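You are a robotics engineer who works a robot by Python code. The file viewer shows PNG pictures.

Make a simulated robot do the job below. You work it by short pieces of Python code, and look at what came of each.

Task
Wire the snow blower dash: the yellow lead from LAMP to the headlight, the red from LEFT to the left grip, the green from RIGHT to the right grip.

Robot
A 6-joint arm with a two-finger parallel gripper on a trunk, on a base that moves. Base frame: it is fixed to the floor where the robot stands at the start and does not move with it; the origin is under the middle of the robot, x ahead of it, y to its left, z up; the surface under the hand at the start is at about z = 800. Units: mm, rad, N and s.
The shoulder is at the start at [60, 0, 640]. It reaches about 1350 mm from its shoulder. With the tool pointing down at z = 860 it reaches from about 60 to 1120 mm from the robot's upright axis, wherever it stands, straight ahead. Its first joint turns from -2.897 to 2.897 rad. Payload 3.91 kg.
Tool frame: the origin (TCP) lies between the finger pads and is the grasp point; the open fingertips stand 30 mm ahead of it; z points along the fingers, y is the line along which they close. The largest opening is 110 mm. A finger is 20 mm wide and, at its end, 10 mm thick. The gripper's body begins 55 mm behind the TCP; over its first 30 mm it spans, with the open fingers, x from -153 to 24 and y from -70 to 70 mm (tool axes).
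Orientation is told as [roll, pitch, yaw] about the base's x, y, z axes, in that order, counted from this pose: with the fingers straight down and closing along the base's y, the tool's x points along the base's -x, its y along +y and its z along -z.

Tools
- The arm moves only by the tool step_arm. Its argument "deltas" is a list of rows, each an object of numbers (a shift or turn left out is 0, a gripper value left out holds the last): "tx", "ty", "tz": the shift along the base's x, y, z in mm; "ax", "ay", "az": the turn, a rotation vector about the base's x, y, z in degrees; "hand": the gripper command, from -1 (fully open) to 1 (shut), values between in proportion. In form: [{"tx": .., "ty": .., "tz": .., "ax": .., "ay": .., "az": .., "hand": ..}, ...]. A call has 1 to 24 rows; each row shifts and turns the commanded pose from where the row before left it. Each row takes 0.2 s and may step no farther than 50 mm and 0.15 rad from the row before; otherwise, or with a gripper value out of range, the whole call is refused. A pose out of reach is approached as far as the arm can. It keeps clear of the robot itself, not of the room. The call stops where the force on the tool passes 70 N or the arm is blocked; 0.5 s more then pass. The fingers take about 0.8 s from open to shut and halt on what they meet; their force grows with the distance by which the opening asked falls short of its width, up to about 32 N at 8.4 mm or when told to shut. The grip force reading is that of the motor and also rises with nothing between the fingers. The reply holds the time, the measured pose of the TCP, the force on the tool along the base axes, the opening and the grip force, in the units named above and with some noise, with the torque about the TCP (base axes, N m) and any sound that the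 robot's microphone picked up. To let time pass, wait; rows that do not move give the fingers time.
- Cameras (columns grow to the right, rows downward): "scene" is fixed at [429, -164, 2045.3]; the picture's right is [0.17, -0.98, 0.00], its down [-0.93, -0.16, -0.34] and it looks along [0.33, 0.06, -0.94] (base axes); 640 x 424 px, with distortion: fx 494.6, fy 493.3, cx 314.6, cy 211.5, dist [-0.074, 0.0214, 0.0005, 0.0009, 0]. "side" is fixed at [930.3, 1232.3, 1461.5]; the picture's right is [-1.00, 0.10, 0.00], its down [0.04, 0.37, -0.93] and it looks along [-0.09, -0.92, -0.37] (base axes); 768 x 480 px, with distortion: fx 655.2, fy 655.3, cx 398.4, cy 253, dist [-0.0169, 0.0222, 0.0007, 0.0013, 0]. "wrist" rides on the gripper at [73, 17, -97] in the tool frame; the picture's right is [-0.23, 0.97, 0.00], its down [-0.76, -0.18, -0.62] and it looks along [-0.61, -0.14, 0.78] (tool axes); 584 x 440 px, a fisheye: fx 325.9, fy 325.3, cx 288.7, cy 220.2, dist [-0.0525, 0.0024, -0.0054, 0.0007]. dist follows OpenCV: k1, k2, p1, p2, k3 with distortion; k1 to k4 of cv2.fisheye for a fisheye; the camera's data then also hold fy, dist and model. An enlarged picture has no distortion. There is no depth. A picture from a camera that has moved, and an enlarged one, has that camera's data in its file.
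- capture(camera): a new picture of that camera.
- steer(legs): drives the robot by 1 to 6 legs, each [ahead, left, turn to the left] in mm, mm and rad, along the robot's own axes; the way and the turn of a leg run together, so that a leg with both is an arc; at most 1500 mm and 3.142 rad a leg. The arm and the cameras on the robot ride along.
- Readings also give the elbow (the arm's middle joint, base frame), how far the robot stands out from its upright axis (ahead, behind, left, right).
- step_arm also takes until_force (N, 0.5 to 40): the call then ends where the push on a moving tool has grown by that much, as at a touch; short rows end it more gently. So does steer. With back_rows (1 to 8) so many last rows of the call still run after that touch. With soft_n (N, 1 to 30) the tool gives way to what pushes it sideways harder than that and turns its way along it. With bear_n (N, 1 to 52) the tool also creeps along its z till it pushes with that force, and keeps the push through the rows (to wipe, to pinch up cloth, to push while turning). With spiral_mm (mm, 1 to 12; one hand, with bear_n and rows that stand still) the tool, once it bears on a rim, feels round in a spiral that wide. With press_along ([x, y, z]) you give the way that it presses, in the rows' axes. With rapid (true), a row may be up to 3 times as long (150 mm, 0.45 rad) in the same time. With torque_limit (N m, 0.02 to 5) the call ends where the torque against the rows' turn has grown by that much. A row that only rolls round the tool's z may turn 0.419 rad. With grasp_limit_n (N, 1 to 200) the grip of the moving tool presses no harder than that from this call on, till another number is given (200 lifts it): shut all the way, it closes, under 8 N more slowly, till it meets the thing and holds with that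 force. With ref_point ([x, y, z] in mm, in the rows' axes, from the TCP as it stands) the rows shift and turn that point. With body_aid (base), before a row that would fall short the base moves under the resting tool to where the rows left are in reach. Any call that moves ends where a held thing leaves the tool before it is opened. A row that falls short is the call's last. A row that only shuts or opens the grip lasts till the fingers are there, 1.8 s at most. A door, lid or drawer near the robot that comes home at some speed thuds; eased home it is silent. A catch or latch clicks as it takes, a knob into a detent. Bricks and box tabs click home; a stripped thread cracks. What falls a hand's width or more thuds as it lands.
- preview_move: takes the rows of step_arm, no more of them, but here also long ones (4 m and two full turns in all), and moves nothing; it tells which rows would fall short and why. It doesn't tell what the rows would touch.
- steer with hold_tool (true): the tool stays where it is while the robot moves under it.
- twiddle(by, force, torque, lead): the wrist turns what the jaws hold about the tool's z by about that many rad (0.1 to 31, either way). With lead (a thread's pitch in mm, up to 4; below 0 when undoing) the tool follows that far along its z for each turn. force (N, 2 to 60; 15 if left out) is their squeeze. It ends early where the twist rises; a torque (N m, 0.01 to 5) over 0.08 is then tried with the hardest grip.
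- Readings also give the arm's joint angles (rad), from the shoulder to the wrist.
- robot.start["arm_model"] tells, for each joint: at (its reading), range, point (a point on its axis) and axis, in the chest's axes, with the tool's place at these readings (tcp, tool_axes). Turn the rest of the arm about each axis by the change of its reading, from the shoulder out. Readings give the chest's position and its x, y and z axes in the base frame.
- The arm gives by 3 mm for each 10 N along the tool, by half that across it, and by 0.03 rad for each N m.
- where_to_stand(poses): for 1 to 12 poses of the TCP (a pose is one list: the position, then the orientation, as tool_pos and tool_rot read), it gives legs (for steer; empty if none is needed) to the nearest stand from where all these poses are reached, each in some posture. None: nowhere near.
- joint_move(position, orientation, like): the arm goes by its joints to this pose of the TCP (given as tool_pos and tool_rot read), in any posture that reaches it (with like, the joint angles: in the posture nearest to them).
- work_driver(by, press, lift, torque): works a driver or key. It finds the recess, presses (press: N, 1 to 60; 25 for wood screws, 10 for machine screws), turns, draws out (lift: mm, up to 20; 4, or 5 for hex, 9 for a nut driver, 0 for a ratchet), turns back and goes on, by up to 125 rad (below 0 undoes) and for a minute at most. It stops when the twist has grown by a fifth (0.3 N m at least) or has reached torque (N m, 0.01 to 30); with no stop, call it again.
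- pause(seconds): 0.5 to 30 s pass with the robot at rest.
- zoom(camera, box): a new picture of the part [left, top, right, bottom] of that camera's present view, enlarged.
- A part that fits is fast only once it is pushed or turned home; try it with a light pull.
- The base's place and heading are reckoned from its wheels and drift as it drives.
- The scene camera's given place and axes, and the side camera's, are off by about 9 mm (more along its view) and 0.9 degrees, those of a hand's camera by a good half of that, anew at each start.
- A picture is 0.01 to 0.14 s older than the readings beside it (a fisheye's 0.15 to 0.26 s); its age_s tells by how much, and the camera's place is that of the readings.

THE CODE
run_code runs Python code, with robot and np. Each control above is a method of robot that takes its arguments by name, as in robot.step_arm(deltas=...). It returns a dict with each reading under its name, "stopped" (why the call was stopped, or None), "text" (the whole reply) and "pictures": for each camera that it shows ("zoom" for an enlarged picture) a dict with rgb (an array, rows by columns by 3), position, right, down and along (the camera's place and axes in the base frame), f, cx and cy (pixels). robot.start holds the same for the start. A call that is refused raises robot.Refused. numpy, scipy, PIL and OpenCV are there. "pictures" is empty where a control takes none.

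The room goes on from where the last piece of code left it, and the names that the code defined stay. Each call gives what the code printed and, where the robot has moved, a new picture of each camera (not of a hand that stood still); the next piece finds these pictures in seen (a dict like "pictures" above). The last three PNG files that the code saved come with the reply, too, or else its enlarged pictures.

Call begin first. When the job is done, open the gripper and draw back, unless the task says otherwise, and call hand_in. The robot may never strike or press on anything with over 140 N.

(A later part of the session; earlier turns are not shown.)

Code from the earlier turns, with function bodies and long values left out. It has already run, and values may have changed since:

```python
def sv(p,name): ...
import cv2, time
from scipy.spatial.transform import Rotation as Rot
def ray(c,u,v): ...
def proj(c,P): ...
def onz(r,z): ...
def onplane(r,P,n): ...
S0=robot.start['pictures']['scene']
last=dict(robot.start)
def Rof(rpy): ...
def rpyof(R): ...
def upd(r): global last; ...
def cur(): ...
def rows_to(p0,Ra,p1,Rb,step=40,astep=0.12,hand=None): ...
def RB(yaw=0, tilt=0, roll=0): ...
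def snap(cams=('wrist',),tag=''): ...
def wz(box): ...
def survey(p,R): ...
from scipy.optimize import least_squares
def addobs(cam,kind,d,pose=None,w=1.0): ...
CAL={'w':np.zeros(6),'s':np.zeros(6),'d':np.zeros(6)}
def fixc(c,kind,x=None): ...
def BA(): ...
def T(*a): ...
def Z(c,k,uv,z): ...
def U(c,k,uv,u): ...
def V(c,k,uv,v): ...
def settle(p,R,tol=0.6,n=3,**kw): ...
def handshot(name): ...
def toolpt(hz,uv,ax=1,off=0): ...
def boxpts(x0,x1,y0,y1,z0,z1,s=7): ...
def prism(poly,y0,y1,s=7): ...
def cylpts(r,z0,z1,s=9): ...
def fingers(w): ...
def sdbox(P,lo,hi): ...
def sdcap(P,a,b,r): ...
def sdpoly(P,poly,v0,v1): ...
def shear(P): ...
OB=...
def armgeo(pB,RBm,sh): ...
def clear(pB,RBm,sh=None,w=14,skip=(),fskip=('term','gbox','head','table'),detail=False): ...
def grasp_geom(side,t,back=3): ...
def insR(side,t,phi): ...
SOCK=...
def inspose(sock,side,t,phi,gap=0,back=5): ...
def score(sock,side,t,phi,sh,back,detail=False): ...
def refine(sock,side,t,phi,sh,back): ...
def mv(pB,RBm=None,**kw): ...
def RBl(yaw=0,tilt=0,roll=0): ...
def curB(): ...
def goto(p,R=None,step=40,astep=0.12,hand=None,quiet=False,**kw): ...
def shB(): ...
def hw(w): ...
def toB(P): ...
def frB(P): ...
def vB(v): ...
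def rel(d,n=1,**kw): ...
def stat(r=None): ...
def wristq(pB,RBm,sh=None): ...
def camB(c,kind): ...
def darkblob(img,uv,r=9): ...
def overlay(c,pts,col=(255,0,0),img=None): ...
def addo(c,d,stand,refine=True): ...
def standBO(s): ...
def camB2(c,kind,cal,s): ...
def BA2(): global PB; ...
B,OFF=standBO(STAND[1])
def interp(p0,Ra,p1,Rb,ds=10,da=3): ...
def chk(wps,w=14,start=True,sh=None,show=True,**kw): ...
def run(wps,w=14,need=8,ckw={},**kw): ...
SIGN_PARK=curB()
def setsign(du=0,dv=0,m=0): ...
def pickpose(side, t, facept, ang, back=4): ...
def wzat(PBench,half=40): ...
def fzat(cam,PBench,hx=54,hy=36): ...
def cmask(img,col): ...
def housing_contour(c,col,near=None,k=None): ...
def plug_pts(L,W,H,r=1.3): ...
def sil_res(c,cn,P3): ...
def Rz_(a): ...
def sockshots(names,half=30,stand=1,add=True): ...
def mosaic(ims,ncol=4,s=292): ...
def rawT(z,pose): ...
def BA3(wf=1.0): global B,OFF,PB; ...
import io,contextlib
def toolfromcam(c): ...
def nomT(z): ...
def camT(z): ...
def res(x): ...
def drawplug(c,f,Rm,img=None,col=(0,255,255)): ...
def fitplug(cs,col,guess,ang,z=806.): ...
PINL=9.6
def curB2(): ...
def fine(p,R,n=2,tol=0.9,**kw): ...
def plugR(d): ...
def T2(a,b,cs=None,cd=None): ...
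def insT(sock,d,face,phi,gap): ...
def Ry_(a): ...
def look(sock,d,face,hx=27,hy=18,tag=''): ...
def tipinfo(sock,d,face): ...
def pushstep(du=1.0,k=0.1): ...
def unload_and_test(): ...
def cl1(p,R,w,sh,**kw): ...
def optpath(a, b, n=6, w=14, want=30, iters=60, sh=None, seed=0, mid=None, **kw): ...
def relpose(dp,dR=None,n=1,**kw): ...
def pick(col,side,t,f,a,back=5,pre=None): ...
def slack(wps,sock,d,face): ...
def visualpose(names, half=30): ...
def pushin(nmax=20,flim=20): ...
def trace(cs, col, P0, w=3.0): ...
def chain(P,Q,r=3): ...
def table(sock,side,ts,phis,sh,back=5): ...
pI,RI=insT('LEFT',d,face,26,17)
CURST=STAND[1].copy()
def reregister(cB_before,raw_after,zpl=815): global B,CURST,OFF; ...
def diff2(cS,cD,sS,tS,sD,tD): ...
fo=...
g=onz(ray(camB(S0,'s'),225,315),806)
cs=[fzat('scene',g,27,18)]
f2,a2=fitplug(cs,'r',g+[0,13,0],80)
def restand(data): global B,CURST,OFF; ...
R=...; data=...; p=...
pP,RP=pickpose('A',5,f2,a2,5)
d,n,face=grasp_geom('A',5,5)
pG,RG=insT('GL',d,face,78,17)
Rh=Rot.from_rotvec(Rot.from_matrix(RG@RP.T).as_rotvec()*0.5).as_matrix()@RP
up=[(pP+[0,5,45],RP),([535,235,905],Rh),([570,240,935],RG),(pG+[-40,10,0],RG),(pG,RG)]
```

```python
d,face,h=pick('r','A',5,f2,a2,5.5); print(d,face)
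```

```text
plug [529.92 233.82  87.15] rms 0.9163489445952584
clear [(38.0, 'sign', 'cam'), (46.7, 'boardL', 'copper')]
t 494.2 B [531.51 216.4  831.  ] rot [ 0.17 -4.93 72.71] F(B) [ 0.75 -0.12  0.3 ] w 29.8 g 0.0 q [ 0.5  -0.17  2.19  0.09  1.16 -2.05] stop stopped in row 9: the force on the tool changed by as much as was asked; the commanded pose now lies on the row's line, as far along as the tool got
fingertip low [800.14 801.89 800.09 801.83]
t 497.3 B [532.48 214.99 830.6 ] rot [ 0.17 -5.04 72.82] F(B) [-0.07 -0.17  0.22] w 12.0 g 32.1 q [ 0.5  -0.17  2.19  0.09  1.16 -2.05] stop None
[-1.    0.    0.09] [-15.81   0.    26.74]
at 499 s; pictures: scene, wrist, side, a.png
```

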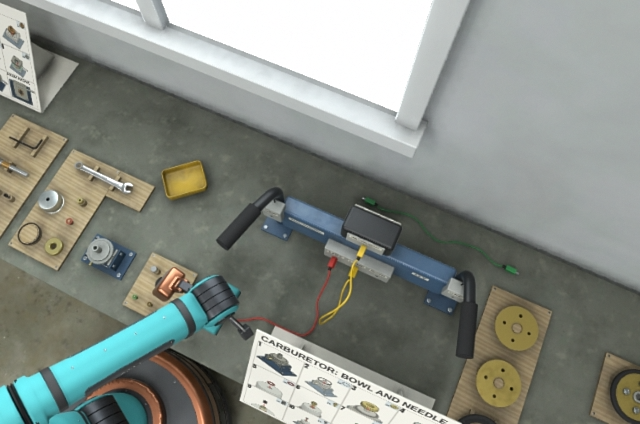

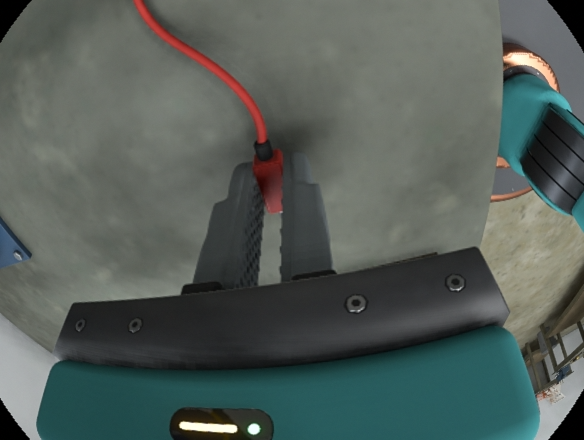

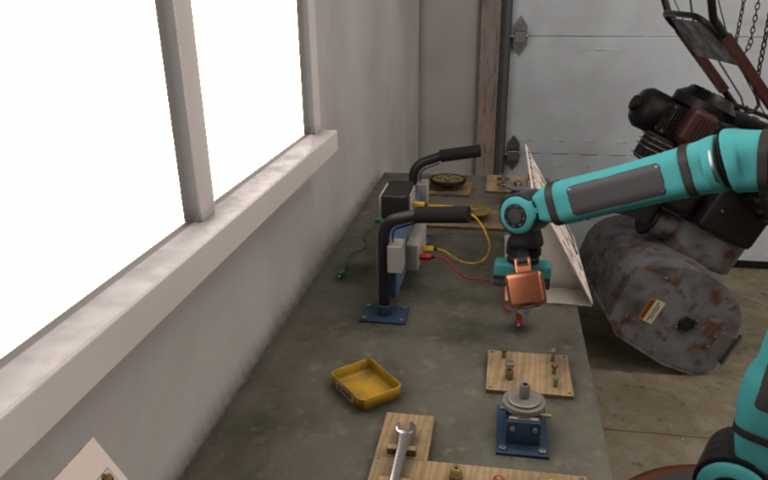

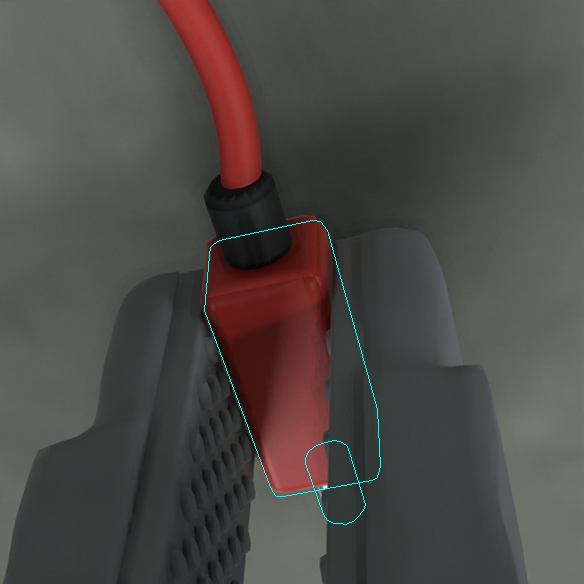

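```python
face=face-d*0.4; sock='GL'
pG,RG=insT('GL',d,face,78,17)
up=[(pP+[0,8,45],RP),([535,238,905],Rh),([570,240,935],RG),(pG+[-40,10,0],RG)]
run(up,w=13,need=20,step=10,astep=0.07)
run([(pG,RG)],w=13,need=20,step=8,until_force=4)
fine(pG,RG)
cS,cD,h=look(sock,d,face)
```

```text
seg 0 min (26.8, 'sign', 'cam') at 1.00 q4 [0.08 0.08] q5 1.19 1.25 q6 [-2.05 -2.04] 
seg 1 min (26.8, 'sign', 'cam') at 0.00 q4 [ 0.08 -0.69] q5 0.83 1.25 q6 [-2.04 -0.72] 
seg 2 min (47.5, 'boardL', 'palm') at 0.79 q4 [-0.69 -1.41] q5 0.84 1.44 q6 [-0.72  0.57] 
seg 3 min (41.6, 'handleL', 'palm') at 0.86 q4 [-1.41 -1.42] q5 1.41 1.44 q6 [0.57 0.56] 
t 510.9 B [700.5 232.5 937.7] rot [-77.98  -1.15  -9.51] F(B) [-0.65 -0.27  0.2 ] w 11.9 g 31.8 q [-0.03  0.03  2.09 -1.42  1.42  0.56] stop None
seg 0 min (33.5, 'dash', 'fing') at 1.00 q4 [-1.42 -1.43] q5 1.4 1.42 q6 [0.56 0.55] 
t 513.0 B [741.36 221.77 934.3 ] rot [-77.98  -1.15  -9.51] F(B) [ 0.58 -1.09  0.4 ] w 11.9 g 32.1 q [-0.01  0.1   2.02 -1.43  1.4   0.55] stop None
fine err [ 0.51 -0.63  1.1 ] [ 0.11  0.02 -0.19]
tip-sock [-6.97 -0.71  1.04] axis [ 1. -0. -0.]
at 515 s; pictures: scene, wrist, side, a.png, b.png, c.png
```

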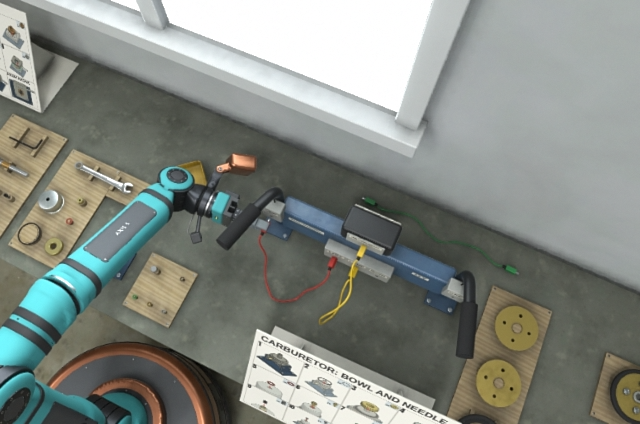

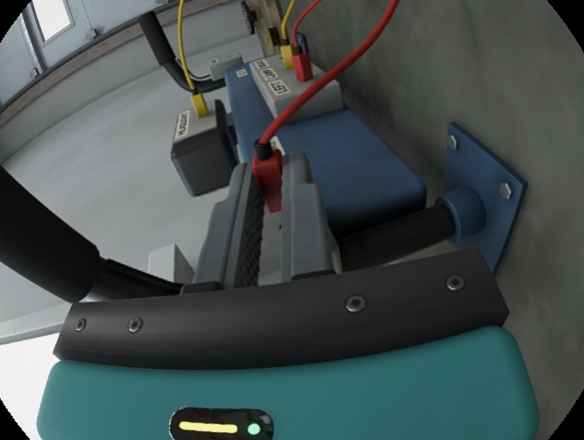

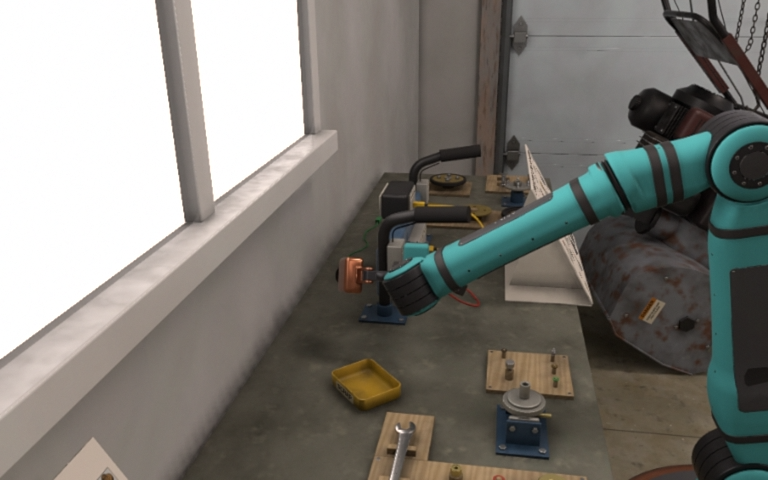

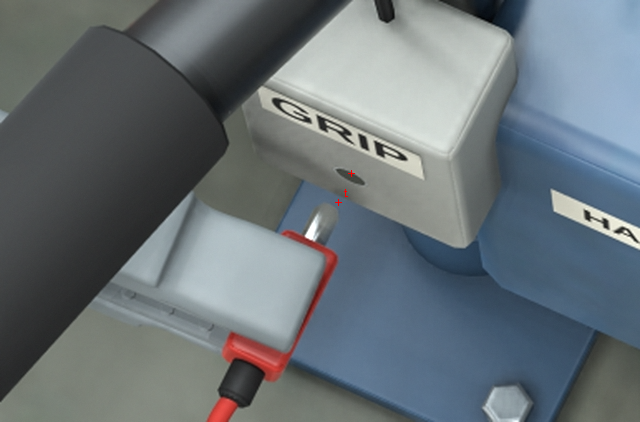

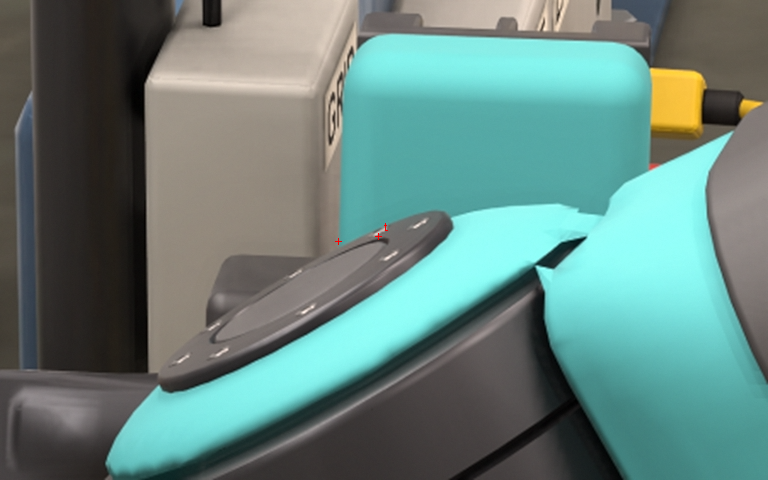

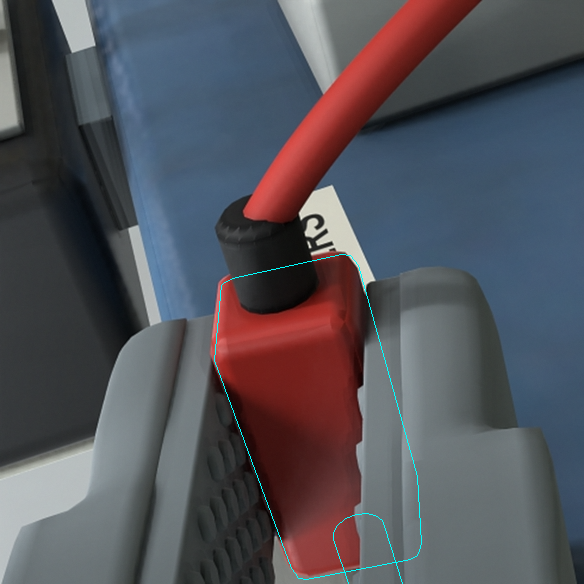

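```python
z=wz([240,180,320,260]); ct=camT(z); p,R=curB2()
tipT=face+d*PINL
im=overlay(ct,{'tip':tipT,'ax7':tipT+d*7,'sock':(SOCK[sock]-p)@R}); sv(im,'a.png')
```

```text
at 515 s; pictures: a.png
```

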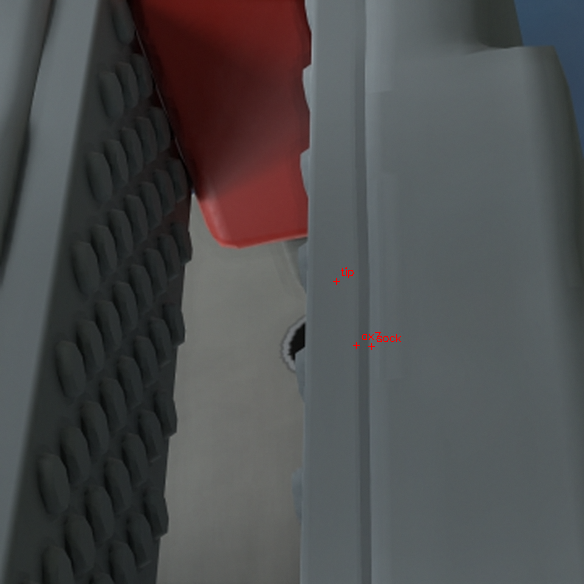

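```python
zz,n_,uv,im=data[0]; cb=camB(zz,'w'); C=onplane(ray(cb,*uv),SOCK['GL'],np.array([1,0,0]))
def circ(c,C,r,im,col,R=np.eye(3)):
    P=np.array([[0,r*np.cos(a),r*np.sin(a)] for a in np.linspace(0,2*np.pi,40)])@R.T+C
    cv2.polylines(im,[(proj(c,P)*16).round().astype(np.int32)],True,col,1,cv2.LINE_AA,4)
im=cb['rgb'].copy(); 
for r_,col in((2.5,(255,0,0)),(3.0,(0,255,0)),(3.5,(0,100,255))): circ(cb,C,r_,im,col)
x,y=int(uv[0]),int(uv[1]); a=cv2.resize(np.hstack([cb['rgb'][y-45:y+45,x-45:x+45],im[y-45:y+45,x-45:x+45]]),None,fx=6,fy=6,interpolation=cv2.INTER_CUBIC); sv(a,'a.png')
sv(cv2.resize(np.clip(z['rgb'][210:420,230:400]*1.6,0,255).astype(np.uint8),None,fx=4,fy=4,interpolation=cv2.INTER_CUBIC),'b.png')
print(ct['f'],np.linalg.norm(tipT+d*7-ct['position']))
```

```text
2178.6 167.988259651624
at 515 s; pictures: a.png, b.png
```

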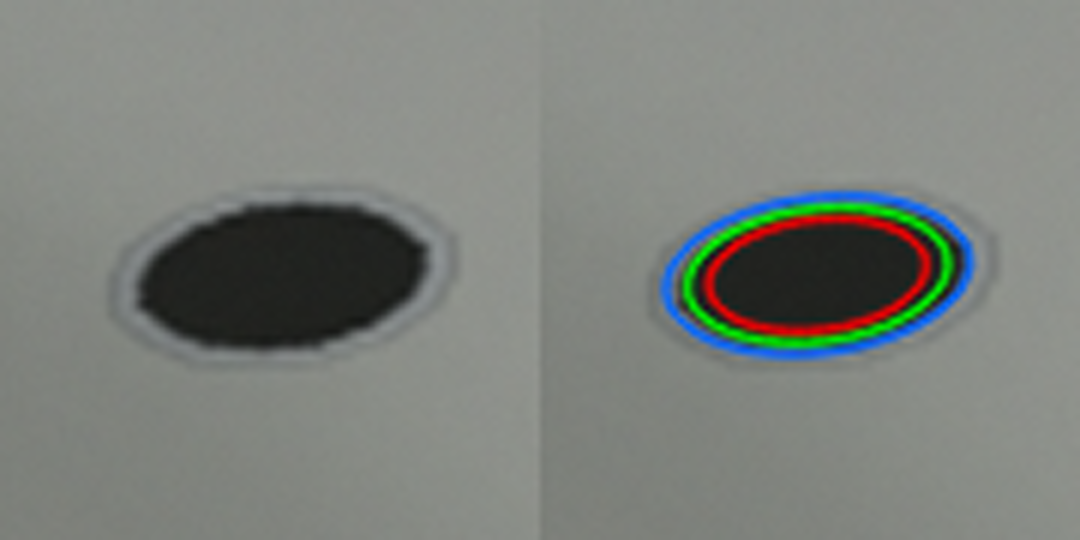

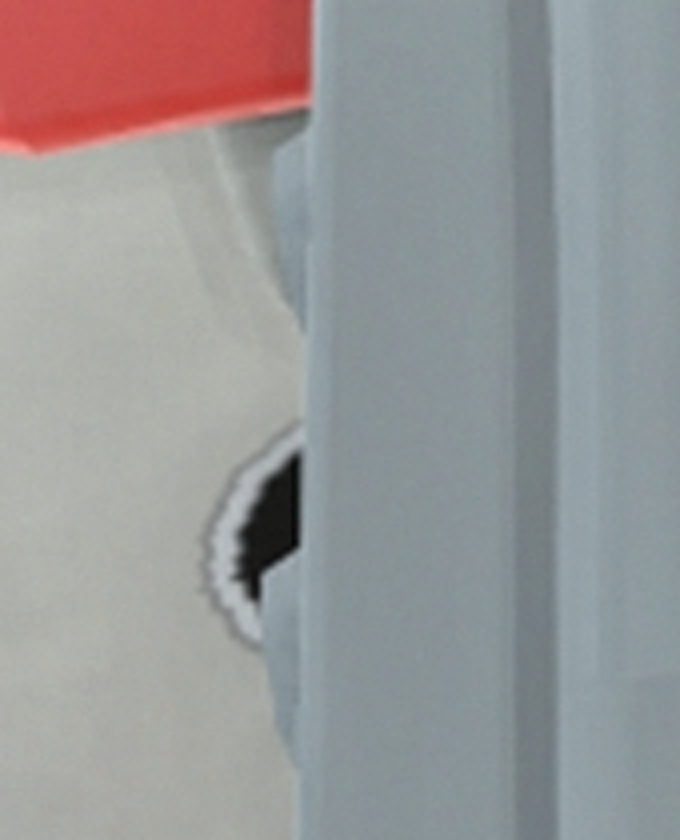

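```python
def solve_off(ct,rim,cS,sS,tS,R,rr=3.9):
    tipT=face+d*PINL
    def f(e):   # e = socket - tip, bench axes
        C=tipT+e@R; r=[np.linalg.norm(onplane(ray(ct,*uv),C,d)-C)-rr for uv in rim]
        if cS is not None:
            r+=list((proj(cS,SOCK[sock])-proj(cS,SOCK[sock]-e)-(np.array(sS)-tS))*0.2*0.7)
        return np.r_[r,(e-[7,0,0])*0.02]
    s=least_squares(f,[7,0,0.]); print('sock-tip',s.x,s.fun); return s.x
e=solve_off(ct,[(280.7,352.5),(305,315.5),(294.5,372.5),(287.5,330)],cS,(350,176),(330,205),R)
rel([e[0]-3,e[1],e[2]],2); upd(robot.pause(seconds=0.6))
cS=fzat('scene',SOCK[sock]-[10,0,0],27,18); sv(cS,'a.png')
z=wz([240,180,320,260]); ct=camT(z); im=np.clip(z['rgb']*1.6,0,255).astype(np.uint8); circ(ct,tipT+d*3,3.9,im,(255,0,0),plugR(d)); sv(im,'b.png')
```

```text
sock-tip [ 6.84 -1.21  1.87] [ 0.01 -0.05  0.01  0.03 -0.02 -0.07 -0.   -0.02  0.04]
at 517 s; pictures: scene, wrist, side, a.png, b.png
```

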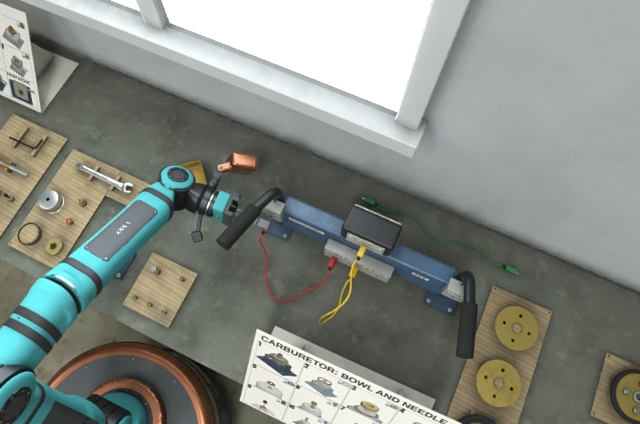

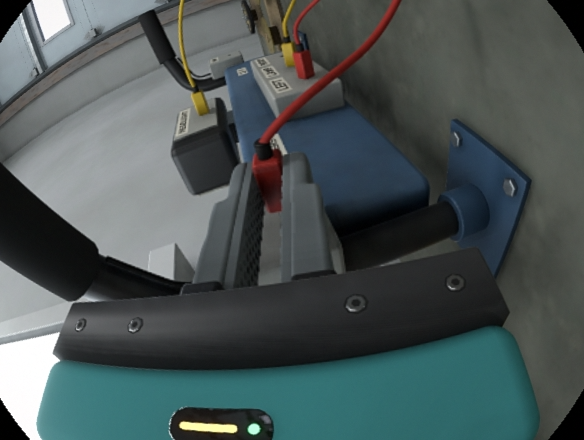

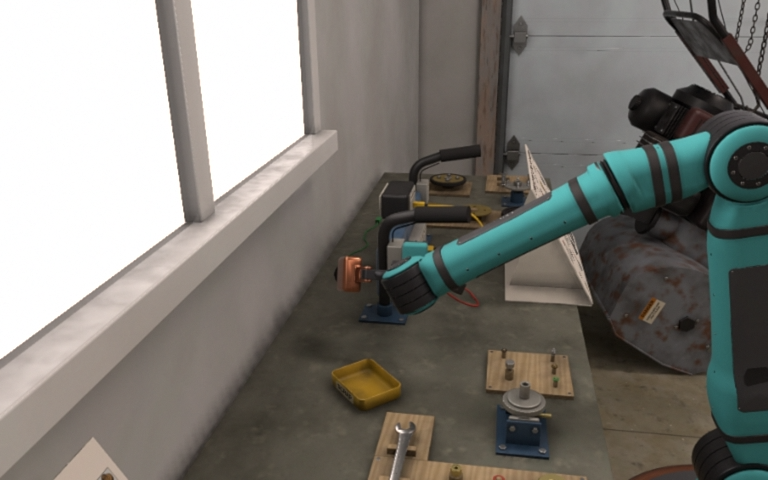

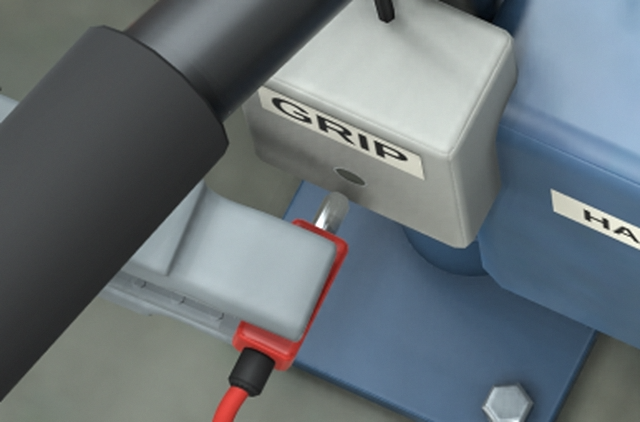

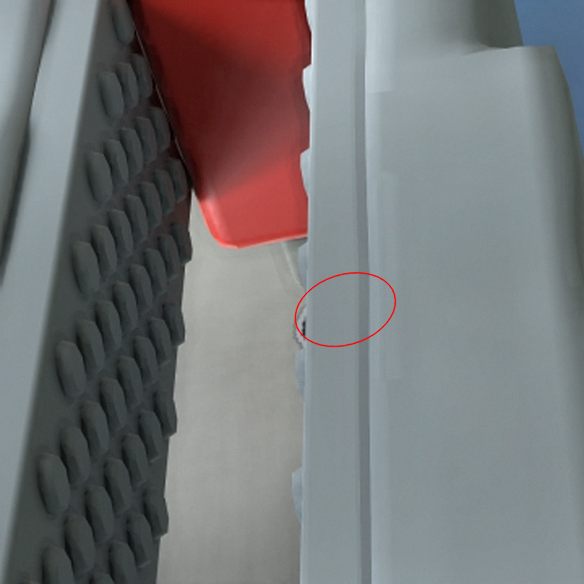

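```python
rel([1,0,0.2],1)
r=rel([6,0,0],6,until_force=4); upd(robot.pause(seconds=0.5)); tipinfo(sock,d,face)
ok=pushin()
sv(fzat('scene',SOCK[sock]-[10,0,0],27,18),'a.png')
```

```text
face-sock [-9.3  -1.02  4.  ] F [ 0.19 -0.45 -1.92] T [-0.01 -0.01 -0.03] []
face-sock [-8.95 -2.41  2.69] F [-2.   -1.07 -3.14] T [ 0.08  0.1  -0.09] []
face-sock [-8.53 -2.48  2.72] F [-2.91  0.02 -3.05] T [ 0.08  0.09 -0.05] []
face-sock [-7.52 -0.29  2.47] F [-3.83 -0.31 -3.32] T [ 0.07  0.15 -0.06] []
face-sock [-7.38 -0.25  2.36] F [-3.64  0.3  -0.74] T [ 0.03  0.04 -0.1 ] []
face-sock [-6.51 -0.15  2.36] F [-5.59 -0.55 -0.18] T [ 0.01  0.04 -0.17] []
face-sock [-6.1  -0.21  2.43] F [-6.98 -1.11 -0.01] T [ 0.04  0.04 -0.2 ] []
face-sock [-4.74 -1.98  2.03] F [-9.92  1.13 -3.14] T [ 0.05  0.09 -0.19] []
face-sock [-3.26 -1.16  3.33] F [-10.81   1.05  -0.3 ] T [ 0.    0.02 -0.2 ] []
face-sock [-2.06 -1.    3.33] F [-8.87  1.45 -2.45] T [ 0.07  0.11 -0.23] []
face-sock [-1.11 -0.6   2.41] F [-8.93  0.85  0.13] T [ 0.02  0.05 -0.18] ['heard: snap']
face-sock [-0.74 -0.82  2.11] F [-9.42  0.95  0.32] T [ 0.01  0.01 -0.13] []
face-sock [-0.65 -0.79  2.11] F [-9.4  -0.3   0.69] T [ 0.01  0.04 -0.23] []
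face-sock [-0.69 -0.86  2.11] F [-14.14   0.89   0.1 ] T [ 0.01  0.08 -0.33] []
face-sock [-0.59 -0.77  2.11] F [-18.34   0.08  -0.09] T [ 0.01  0.11 -0.45] []
snap True
at 532 s; pictures: scene, wrist, side, a.png
```

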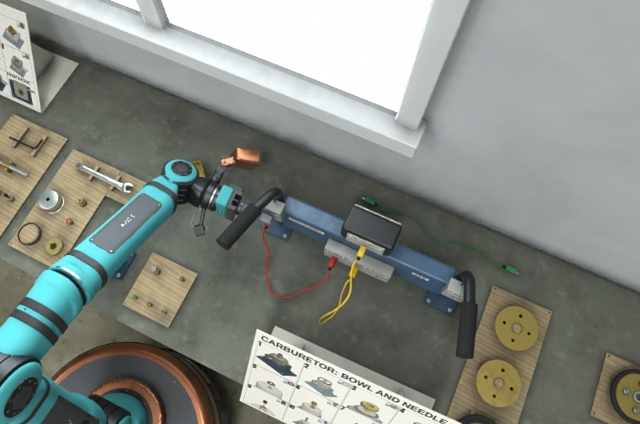

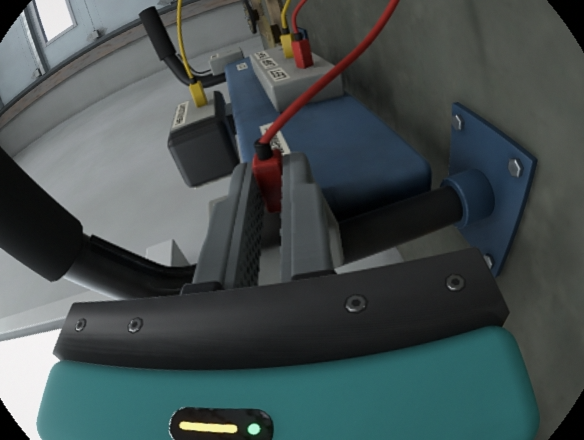

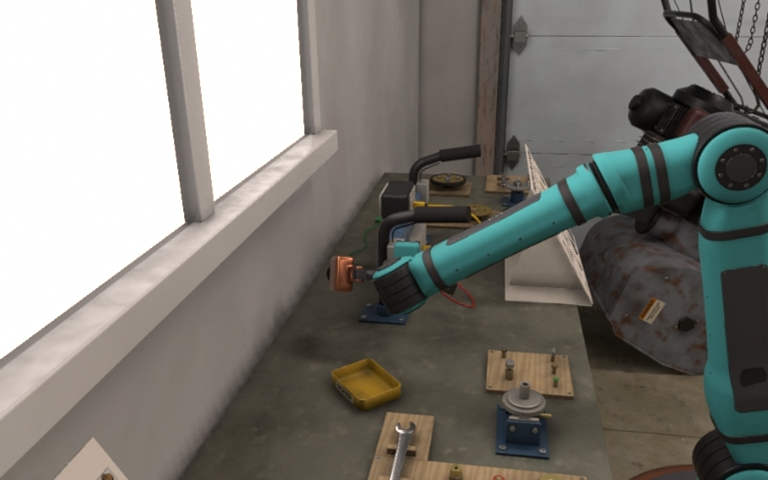

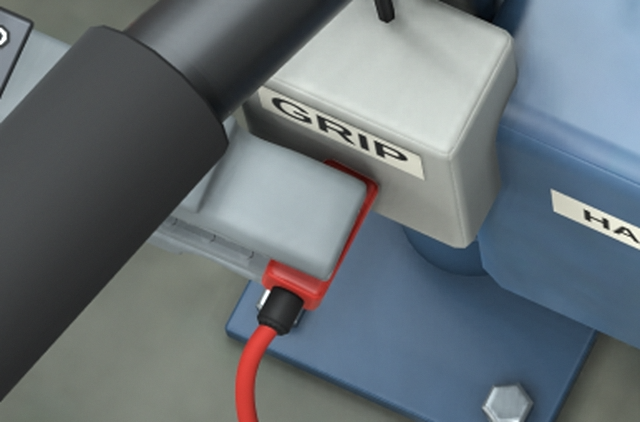

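```python
with contextlib.redirect_stdout(io.StringIO()) as fo: unload_and_test()
print('\n'.join(fo.getvalue().split('\n')[-7:]))
upd(robot.step_arm(deltas=[dict(hand=hw(16)),dict(hand=hw(22)),dict(hand=hw(28))])); upd(robot.pause(seconds=0.6)); stat()
p,R=curB()
run([(p-R[:,2]*45,R)],w=28,need=12,step=10,until_force=5)
run([([740,340,970],R),([720,380,1120],RBl(0,5,-30)),([620,300,1220],RBl(0,0))],w=28,need=20,step=25)
sv(fzat('side',SOCK['GL']-[15,0,0],27,18),'a.png')
sv(camB(robot.zoom(camera='scene',box=[230,170,560,390])['pictures']['zoom'],'s'),'b.png')
```

```text
face-sock [-0.74 -0.85  2.04] F [ 1.48 -1.36  1.33] T [-0.06 -0.02 -0.06] []
face-sock [-0.85 -0.85  2.12] F [ 7.51 -2.93  1.38] T [-0.02 -0.04  0.11] []
face-sock [-0.78 -0.79  2.07] F [ 7.04 -0.9   1.01] T [-0.01 -0.04  0.14] []
face-sock [-0.78 -0.79  2.07] F [ 6.57 -0.15  0.76] T [-0.03 -0.03  0.2 ] []
face-sock [-0.78 -0.83  2.03] F [0.56 1.14 0.51] T [-0.03 -0.01  0.07] []
face-sock [-0.78 -0.83  2.03] F [-0.14  1.24  1.04] T [ 0.01 -0.03  0.02] []

t 544.0 B [758.13 220.73 937.9 ] rot [-78.15  -0.97  -9.51] F(B) [ 0.07  0.15 -0.08] w 28.0 g 0.0 q [-0.01  0.12  1.99 -1.43  1.4   0.54] stop None
seg 0 min (16.5, 'dash', 'fing') at 0.00 q4 [-1.43 -1.39] q5 1.4 1.47 q6 [0.54 0.53] 
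t 546.4 B [752.73 265.06 947.2 ] rot [-78.15  -0.97  -9.51] F(B) [ 0.63 -0.87  0.4 ] w 28.0 g 0.1 q [-0.08  0.11  1.98 -1.39  1.46  0.53] stop None
seg 0 min (47.1, 'handleL', 'fing') at 0.00 q4 [-1.39 -1.33] q5 1.47 1.58 q6 [0.53 0.52] 
seg 1 min (77.2, 'handleL', 'fing') at 0.29 q4 [-1.33 -0.53] q5 1.52 1.58 q6 [0.52 0.09] 
seg 2 min (96.2, 'sill', 'copper') at 0.00 q4 [-0.53  0.  ] q5 1.57 1.84 q6 [ 0.09 -0.23] 
t 552.1 B [ 620.36  298.41 1221.4 ] rot [ -0.29  -0.06 -13.87] F(B) [ 0.29  0.07 -0.1 ] w 28.0 g 0.1 q [ 0.23 -0.1   1.39 -0.    1.84 -0.23] stop None
at 552 s; pictures: scene, wrist, side, a.png, b.png
```

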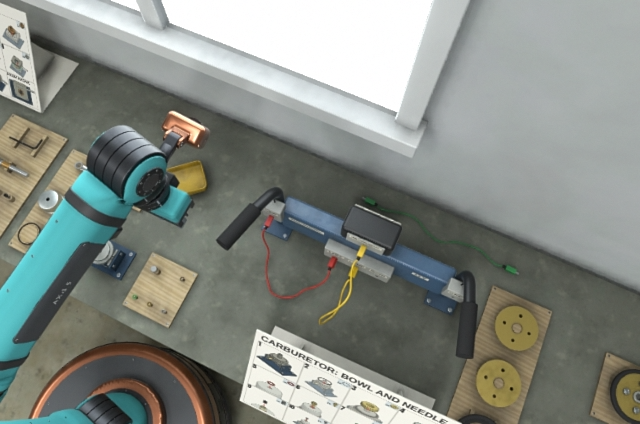

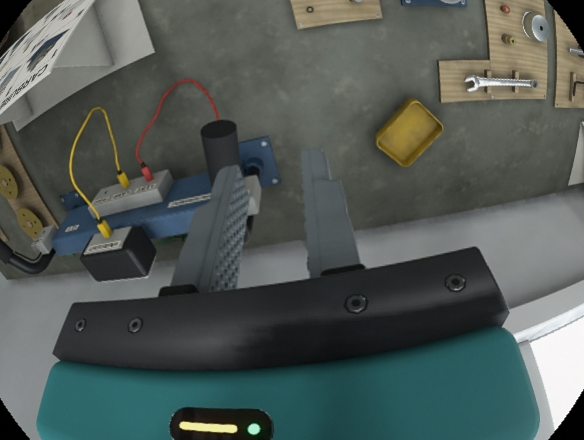

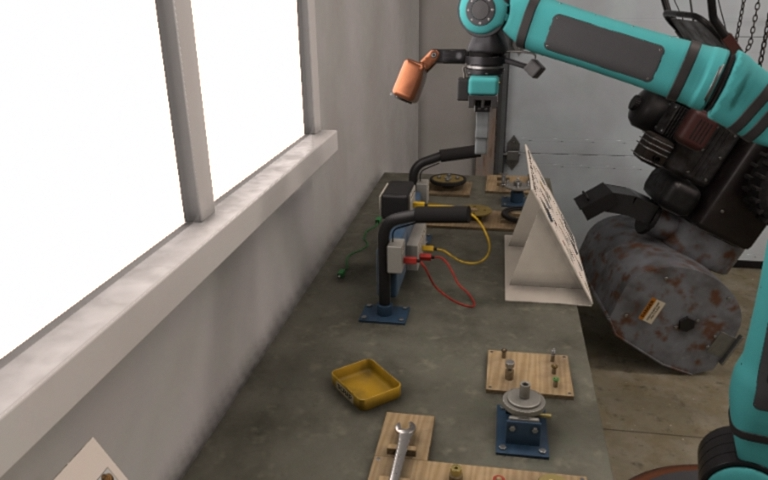

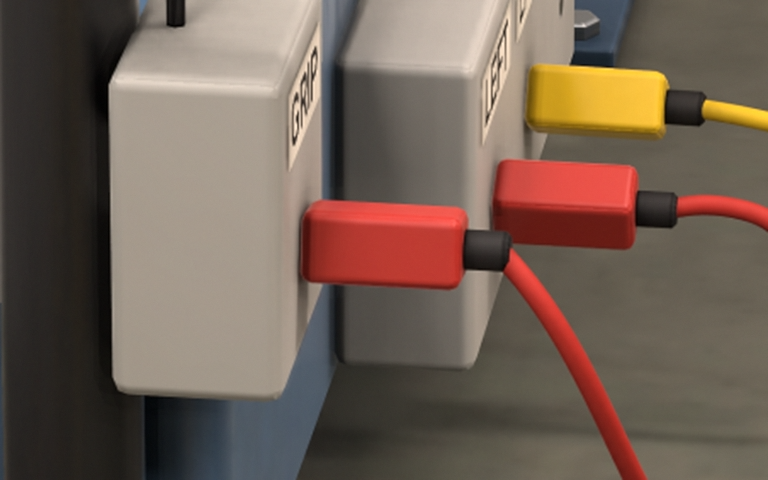

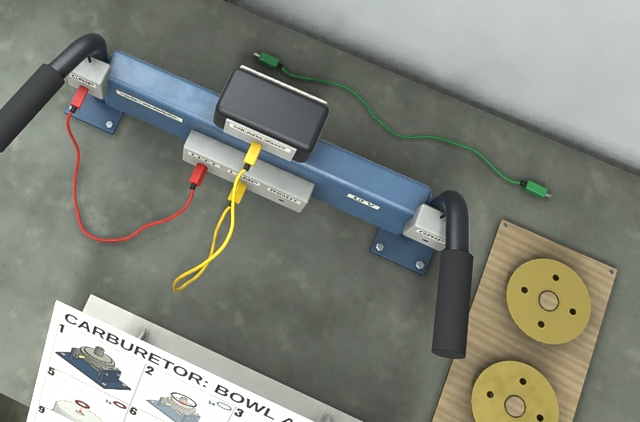

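```python
OB['rlead']=lambda P: np.minimum(chain(P,np.array([(728,24,869),(690,30,850),(640,90,820),(615,140,805),(650,185,830),(720,197,900),(742,197,930.)])),np.minimum(sdcap(P,SOCK['LEFT'],SOCK['LEFT']-[27,0,0],9),sdcap(P,SOCK['GL'],SOCK['GL']-[27,0,0],9)))
g=onz(ray(camB(S0,'s'),511,269),806); cs=[fzat('scene',g,27,18)]
f1,a1=fitplug(cs,'g',g+[0,-13,0],-90); sv(drawplug(cs[0],f1,Rz_(a1)),'a.png')
for sh in [(127,-300),(127,-400),(127,-500),(127,-600)]:
    p,R=pickpose('B',15,f1,a1,5); p2,R2=inspose('RIGHT','B',15,-21,0,5); p2b,_=inspose('RIGHT','B',15,-21,17,5); p3,R3=inspose('GR','B',15,50,0,5)
    print(sh,'pick',clear(p,R,sh,w=30,detail=True)[:2],wristq(p,R,sh),'\n   RIGHT',clear(p2,R2,sh),clear(p2b,R2,sh),wristq(p2,R2,sh),'GRin',clear(p3,R3,sh,fskip=('dash','gbox')),wristq(p3,R3,sh))
for sh in [(127,-450),(127,100)]:
  for ang in (-90,-135,180):
    print('sh',sh,'heading',ang)
    for u in (580,620,660,700,735):
        row=[]
        for v in (-140,-180,-220,-260,-300,-340):
            o=[]
            for side in 'AB':
                for t in (-10,0,10):
                    p,R=pickpose(side,t,[u,v,806.3],ang,5); o.append((cl1(p,R,28,sh),side,t))
            b=max(o); row.append('%4d%s%-3d'%b)
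        print('  u',u,' '.join(row))
```

```text
plug [ 938.77 -408.4   -92.36] rms 0.4947793557276422
(127, -300) pick [(12.3, 'handleR', 'fore'), (18.3, 'wall', 'palm')] [-0.28  1.25 -1.48] 
   RIGHT (25.7, 'dash', 'cam') (25.0, 'ylead', 'palm') [ 0.37  0.88 -3.05] GRin (24.7, 'handleR', 'palm') [-0.93  1.36 -2.62]
(127, -400) pick [(18.3, 'wall', 'palm'), (24.3, 'boardR', 'fing')] [-0.27  1.29 -1.37] 
   RIGHT (25.7, 'dash', 'cam') (25.0, 'ylead', 'palm') [ 0.3   0.84 -2.86] GRin (24.7, 'handleR', 'palm') [-0.89  1.47 -2.55]
(127, -500) pick [(18.3, 'wall', 'palm'), (24.3, 'boardR', 'fing')] [-0.26  1.33 -1.26] 
   RIGHT (25.7, 'dash', 'cam') (25.0, 'ylead', 'palm') [ 0.23  0.82 -2.68] GRin (24.7, 'handleR', 'palm') [-0.85  1.58 -2.49]
(127, -600) pick [(18.3, 'wall', 'palm'), (24.3, 'boardR', 'fing')] [-0.25  1.38 -1.15] 
   RIGHT (25.7, 'dash', 'cam') (25.0, 'ylead', 'palm') [ 0.16  0.82 -2.52] GRin (24.7, 'handleR', 'palm') [-0.82  1.68 -2.45]
sh (127, -450) heading -90
  u 580  -36B0    -37B0    -39B0    -40B10   -34B-10   -1B-10
  u 620  -18B10   -19B10   -20B0    -22B10   -23B10     1B-10
  u 660   -1A0     -2B10    -3B10    -4B10   -27B10    -5B-10
  u 700    5A-10   13A0     12A10     2B10   -36B10     1B-10
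  u 735   -5A-10   -5A10    -5A10   -13B10   -30B-10    5B-10
sh (127, -450) heading -135
  u 580  -18B10   -20B10   -21B10   -22B10   -27B10   -10B-10
  u 620   -7A10    -3A10    -4A10    -5B10   -32B-10   -3B-10
  u 660    3A0      1A0      4A10   -13A10   -44B-10  -12A-10
  u 700   -1A-10   -1A-10  -19A0    -22A10   -45B-10   -9A-10
  u 735  -20A-10  -20A-10  -22A0    -25B10   -40B-10   -5A-10
sh (127, -450) heading 180
  u 580  -12B10   -14B10   -15B10   -33B0    -35B0    -20B0  
  u 620    3A10     2A10    -7A10   -35B-10  -36B-10  -20B-10
  u 660    4A0      3A0     -8A0    -34B-10  -41B-10  -20B10 
  u 700   -2A-10   -2A-10  -12A-10  -44B-10  -49B-10  -12B10 
  u 735  -10B-10  -10B-10  -15B-10  -52B-10  -39B10    -1B10 
sh (127, 100) heading -90
  u 580  -38B0    -37B0    -37B0    -36B0    -36B0    -35B0  
  u 620  -20B0    -19B0    -18B0    -17B0    -18B10   -18B-10
  u 660   -2B0     -1B0     -1B0     -2B10   -24B10   -15B-10
  u 700    5A-10   14A0     13A10     4B10   -33B10   -33B-10
  u 735   -5A-10   -5A10    -5A10   -13B10   -41B10   -36B-10
sh (127, 100) heading -135
  u 580  -22B10   -21B10   -20B10   -19B10   -19B10   -30B0  
  u 620   -4A10    -3A10    -3A10    -2B10   -26B-10  -26B-10
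  u 660    1A0      2A0      4A10   -11A10   -46B-10   -9A-10
  u 700   -1A-10   -1A-10  -19A0    -22A10   -56B0    -32B-10
  u 735  -20A-10  -20A-10  -22A0    -23B10   -54B-10  -40B-10
sh (127, 100) heading 180
  u 580  -14B10   -13B10   -12B10   -28B10   -28B0    -26B10 
  u 620    3A10     3A10    -4A10   -27B0    -30B-10  -27B0  
  u 660    3A0      4A0     -4A0    -25B-10  -47B-10  -26B-10
  u 700   -2A-10   -2A-10  -12A-10  -38B-10  -53B-10  -41B10 
  u 735  -10B-10  -10B-10  -11B-10  -46B-10  -48B10   -37B10
at 552 s; pictures: a.png
```

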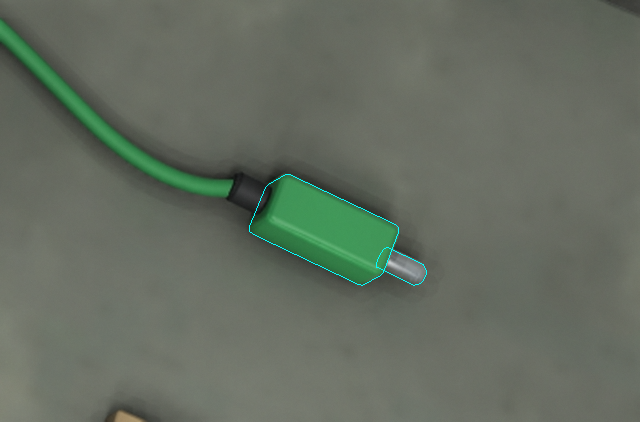

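```python
setsign(-88,195)
for sh in [(127,-480),(127,-560)]:
    p2,R2=inspose('RIGHT','B',18,-20,0,5); p2b,_=inspose('RIGHT','B',18,-20,17,5); p3,R3=inspose('GR','A',5,-78,0,5)
    print(sh,'RIGHT',clear(p2,R2,sh,detail=True),clear(p2b,R2,sh),wristq(p2,R2,sh),'GR',clear(p3,R3,sh,fskip=('dash','gbox')),wristq(p3,R3,sh))
sh=(127,-500)
for ang in (-70,-90,-110):
    print('sh',sh,'heading',ang)
    for u in (500,530,560,590):
        print('  u',u,[clear(*pickpose('A',5,[u,v,806.3],ang,5),sh,w=28) for v in (-230,-260,-290,-320)])
setsign(-90)
Rg=SIGN_PARK[1]; pg=SIGN_PARK[0]
for dv in (0,100,195): print(dv,wristq(pg+[0,dv,5],Rg),wristq(pg+[0,dv,5]-Rg[:,2]*50,Rg))
print(Z(S0,'s',(153,252),810),Z(S0,'s',(197,274),800),Z(S0,'s',(167,327),800))
zb=camB(robot.zoom(camera='scene',box=[400,260,640,424])['pictures']['zoom'],'s'); sv(zb,'a.png')
```

```text
(127, -480) RIGHT [(23.9, 'ylead', 'palm'), (29.5, 'dash', 'fing'), (40.3, 'term', 'palm'), (41.1, 'head', 'palm')] (23.0, 'ylead', 'palm') [ 0.18  0.77 -2.66] GR (31.8, 'handleR', 'fing') [ 1.43  1.39 -0.54]
(127, -560) RIGHT [(23.9, 'ylead', 'palm'), (29.5, 'dash', 'fing'), (40.3, 'term', 'palm'), (41.1, 'head', 'palm')] (23.0, 'ylead', 'palm') [ 0.12  0.77 -2.52] GR (31.8, 'handleR', 'fing') [ 1.5   1.28 -0.53]
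sh (127, -500) heading -70
  u 500 [(-2.4, 'sign', 'cam'), (2.4, 'sign', 'cam'), (29.7, 'sign', 'cam'), (50.1, 'boardR', 'fing')]
  u 530 [(3.0, 'sign', 'wrist'), (24.0, 'sign', 'cam'), (41.1, 'sign', 'cam'), (50.1, 'boardR', 'fing')]
  u 560 [(6.7, 'sign', 'wrist'), (34.9, 'sign', 'wrist'), (35.3, 'handleR', 'wrist'), (32.1, 'handleR', 'wrist')]
  u 590 [(21.0, 'sign', 'wrist'), (23.3, 'handleR', 'wrist'), (7.5, 'handleR', 'wrist'), (2.8, 'handleR', 'wrist')]
sh (127, -500) heading -90
  u 500 [(3.8, 'sign', 'wrist'), (27.5, 'sign', 'cam'), (44.9, 'sign', 'cam'), (56.7, 'boardR', 'copper')]
  u 530 [(0.9, 'sign', 'wrist'), (30.4, 'sign', 'wrist'), (52.8, 'handleR', 'wrist'), (49.6, 'handleR', 'wrist')]
  u 560 [(9.6, 'sign', 'wrist'), (36.0, 'sign', 'wrist'), (24.6, 'handleR', 'wrist'), (20.2, 'handleR', 'wrist')]
  u 590 [(27.4, 'sign', 'wrist'), (16.4, 'handleR', 'wrist'), (-2.2, 'handleR', 'wrist'), (-9.0, 'handleR', 'wrist')]
sh (127, -500) heading -110
  u 500 [(3.2, 'sign', 'wrist'), (32.7, 'sign', 'wrist'), (56.7, 'boardR', 'copper'), (50.1, 'boardR', 'fing')]
  u 530 [(4.8, 'sign', 'wrist'), (33.6, 'sign', 'wrist'), (40.9, 'handleR', 'wrist'), (37.9, 'handleR', 'wrist')]
  u 560 [(17.5, 'sign', 'wrist'), (27.7, 'handleR', 'wrist'), (12.9, 'handleR', 'wrist'), (8.6, 'handleR', 'wrist')]
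  u 590 [(33.2, 'handleR', 'wrist'), (7.4, 'handleR', 'wrist'), (-13.2, 'handleR', 'wrist'), (-20.3, 'handleR', 'wrist')]
0 [-0.55  1.71 -2.46] [-0.56  1.8  -2.47]
100 [-0.53  1.75 -2.34] [-0.53  1.84 -2.35]
195 [-0.5   1.81 -2.22] [-0.5   1.89 -2.22]
[593.06 448.7  810.  ] [591.33 320.01 800.  ] [442.37 323.37 800.  ]
at 552 s; pictures: a.png
```

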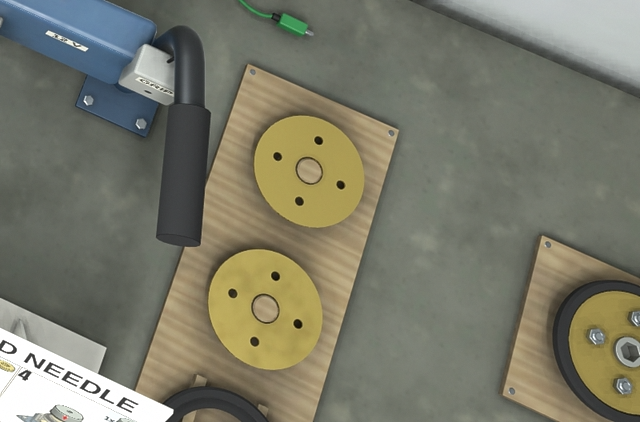

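```python
pg,Rg=SIGN_PARK; Rg=RBl(90.8,-15,30); print(pg)
chk([(pg+[0,0,5],Rg),(pg+[0,195,5],Rg),(pg+[0,195,0]-Rg[:,2]*60,Rg)],start=False,w=30,skip=('sign',))
run([([620,50,1170],RBl(45,-5,0)),(pg-Rg[:,2]*90+[0,0,0],RBl(85,-15,20)),(pg-Rg[:,2]*40,Rg)],w=44,hand=hw(44),need=12,step=25)
upd(robot.pause(seconds=0.5))
c=camB(robot.capture(camera='wrist')['pictures']['wrist'],'w'); im=c['rgb'].copy()
for v in range(-330,91,15):
    uv=proj(c,[518+(90-v)*0.012,v,1061]); cv2.circle(im,tuple(int(round(x)) for x in uv),1,(255,0,0),-1)
sv(im,'a.png')
```

```text
[ 520.7  -116.64 1067.6 ]
seg 0 min (73.7, 'handleL', 'copper') at 1.00 q4 [-0.56 -0.5 ] q5 1.7 1.8 q6 [-2.45 -2.22] 
seg 1 min (72.4, 'handleL', 'copper') at 0.50 q4 [-0.5 -0.5] q5 1.8 1.9 q6 [-2.22 -2.22] 
seg 0 min (105.1, 'sign', 'fing') at 1.00 q4 [-0.   -0.09] q5 1.77 1.84 q6 [-0.24 -1.41] 
seg 1 min (59.4, 'sign', 'fing') at 1.00 q4 [-0.09 -0.43] q5 1.77 1.83 q6 [-1.41 -2.34] 
seg 2 min (19.1, 'sign', 'fing') at 1.00 q4 [-0.43 -0.56] q5 1.76 1.79 q6 [-2.34 -2.46] 
t 558.6 B [ 538.82 -105.89 1101.6 ] rot [30.88 13.06 84.34] F(B) [ 0.49 -0.7   0.1 ] w 44.0 g 0.0 q [ 0.74  0.16  1.39 -0.56  1.76 -2.46] stop None
at 559 s; pictures: scene, wrist, side, a.png
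```

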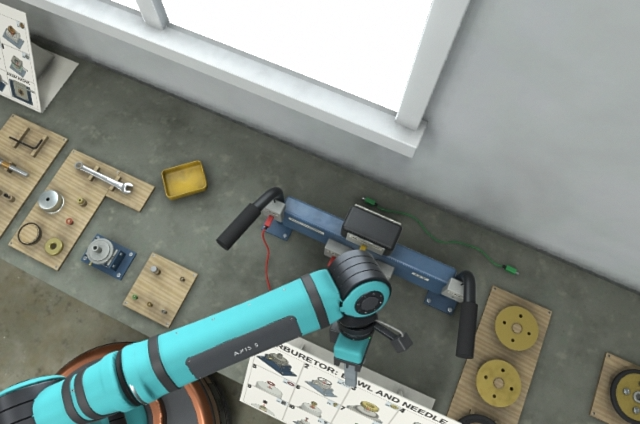

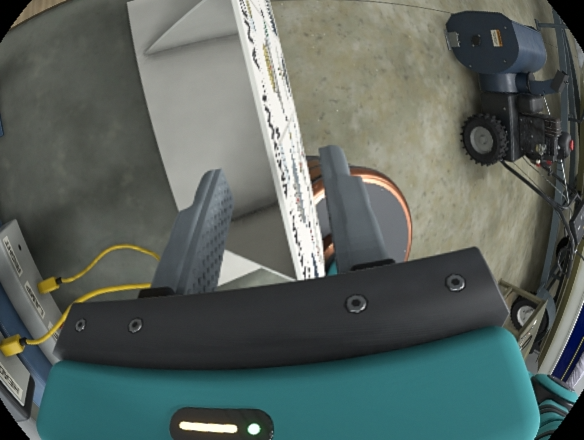

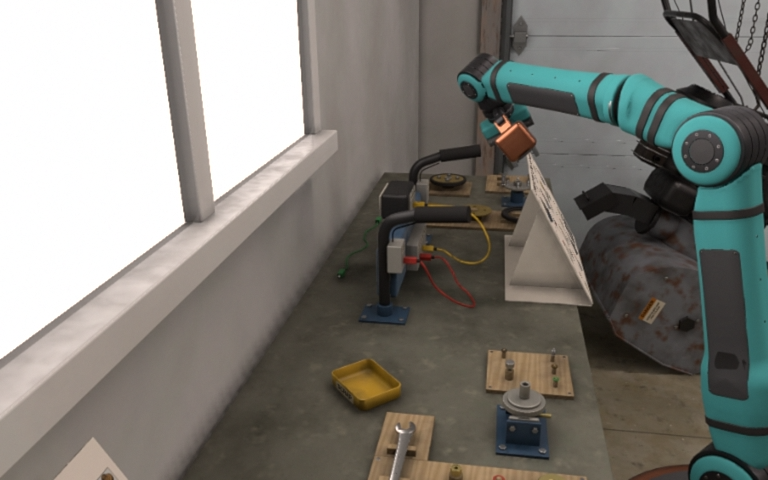

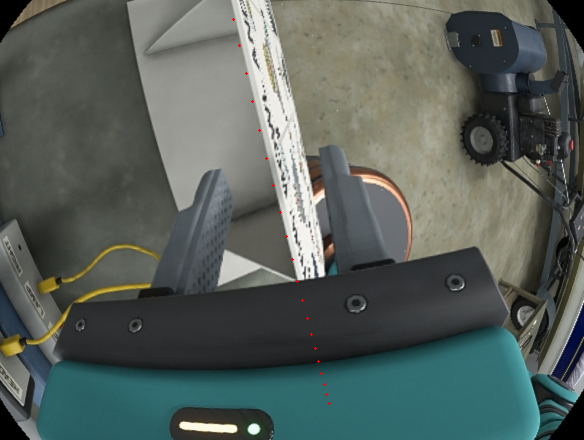

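```python
pg=pg+[-1.0,0,0]
run([(pg,Rg)],w=44,step=10,until_force=3,need=10); fine(pg,Rg)
upd(robot.step_arm(deltas=[dict(hand=hw(12))])); sv(wz([190,90,400,300]),'a.png')
upd(robot.step_arm(deltas=[dict(hand=1.0)],grasp_limit_n=25)); upd(robot.pause(seconds=0.8)); stat()
G0=curB()
rel([0,0,7],4); upd(robot.pause(seconds=0.8)); stat(); print(vB(last['wrist_torque']))
F=vB(last['mean force'])
if -3.4<F[2]<-2.0:
    r=rel([4,100,0],12,until_force=4); upd(robot.pause(seconds=0.6)); stat(r); print(vB(last['wrist_torque']))
    if not r['stopped']:
        r=rel([0,95,0],12,until_force=4); upd(robot.pause(seconds=0.6)); stat(r); print(vB(last['wrist_torque']))
zz=robot.zoom(camera='side',box=[440,100,660,400])['pictures']['zoom']; sv(zz,'b.png')
```

```text
seg 0 min (14.0, 'sign', 'fing') at 0.40 q4 [-0.56 -0.56] q5 1.69 1.76 q6 [-2.46 -2.45] 
t 561.3 B [ 519.64 -117.74 1066.1 ] rot [30.83 12.95 84.28] F(B) [-0.07 -0.53 -0.4 ] w 44.0 g 0.1 q [ 0.78  0.15  1.47 -0.56  1.69 -2.45] stop None
fine err [-0.44  0.62  1.27] [ 0.01  0.01 -0.01]
t 565.9 B [ 517.98 -116.1  1068.3 ] rot [30.65 13.01 84.28] F(B) [ 0.17 -0.16 -0.23] w 2.8 g 31.8 q [ 0.78  0.14  1.47 -0.56  1.69 -2.45] stop None
t 568.1 B [ 518.4  -115.68 1076.7 ] rot [30.88 12.89 84.28] F(B) [ 0.1  -0.17 -2.56] w 2.8 g 32.1 q [ 0.78  0.14  1.46 -0.56  1.7  -2.46] stop None
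[ 0.   -0.22  0.01]
t 572.5 B [ 522.93  -16.26 1076.5 ] rot [30.88 12.89 84.28] F(B) [-0.12 -0.34 -2.1 ] w 2.8 g 32.0 q [ 0.65  0.04  1.58 -0.53  1.75 -2.34] stop None
[ 0.   -0.22  0.  ]
t 577.4 B [ 522.32   80.22 1076.2 ] rot [30.88 12.89 84.28] F(B) [ 0.15 -0.17 -3.1 ] w 2.8 g 31.6 q [ 0.52 -0.05  1.68 -0.5   1.81 -2.22] stop None
[ 0.04 -0.16 -0.01]
at 578 s; pictures: scene, wrist, side, a.png, b.png
```

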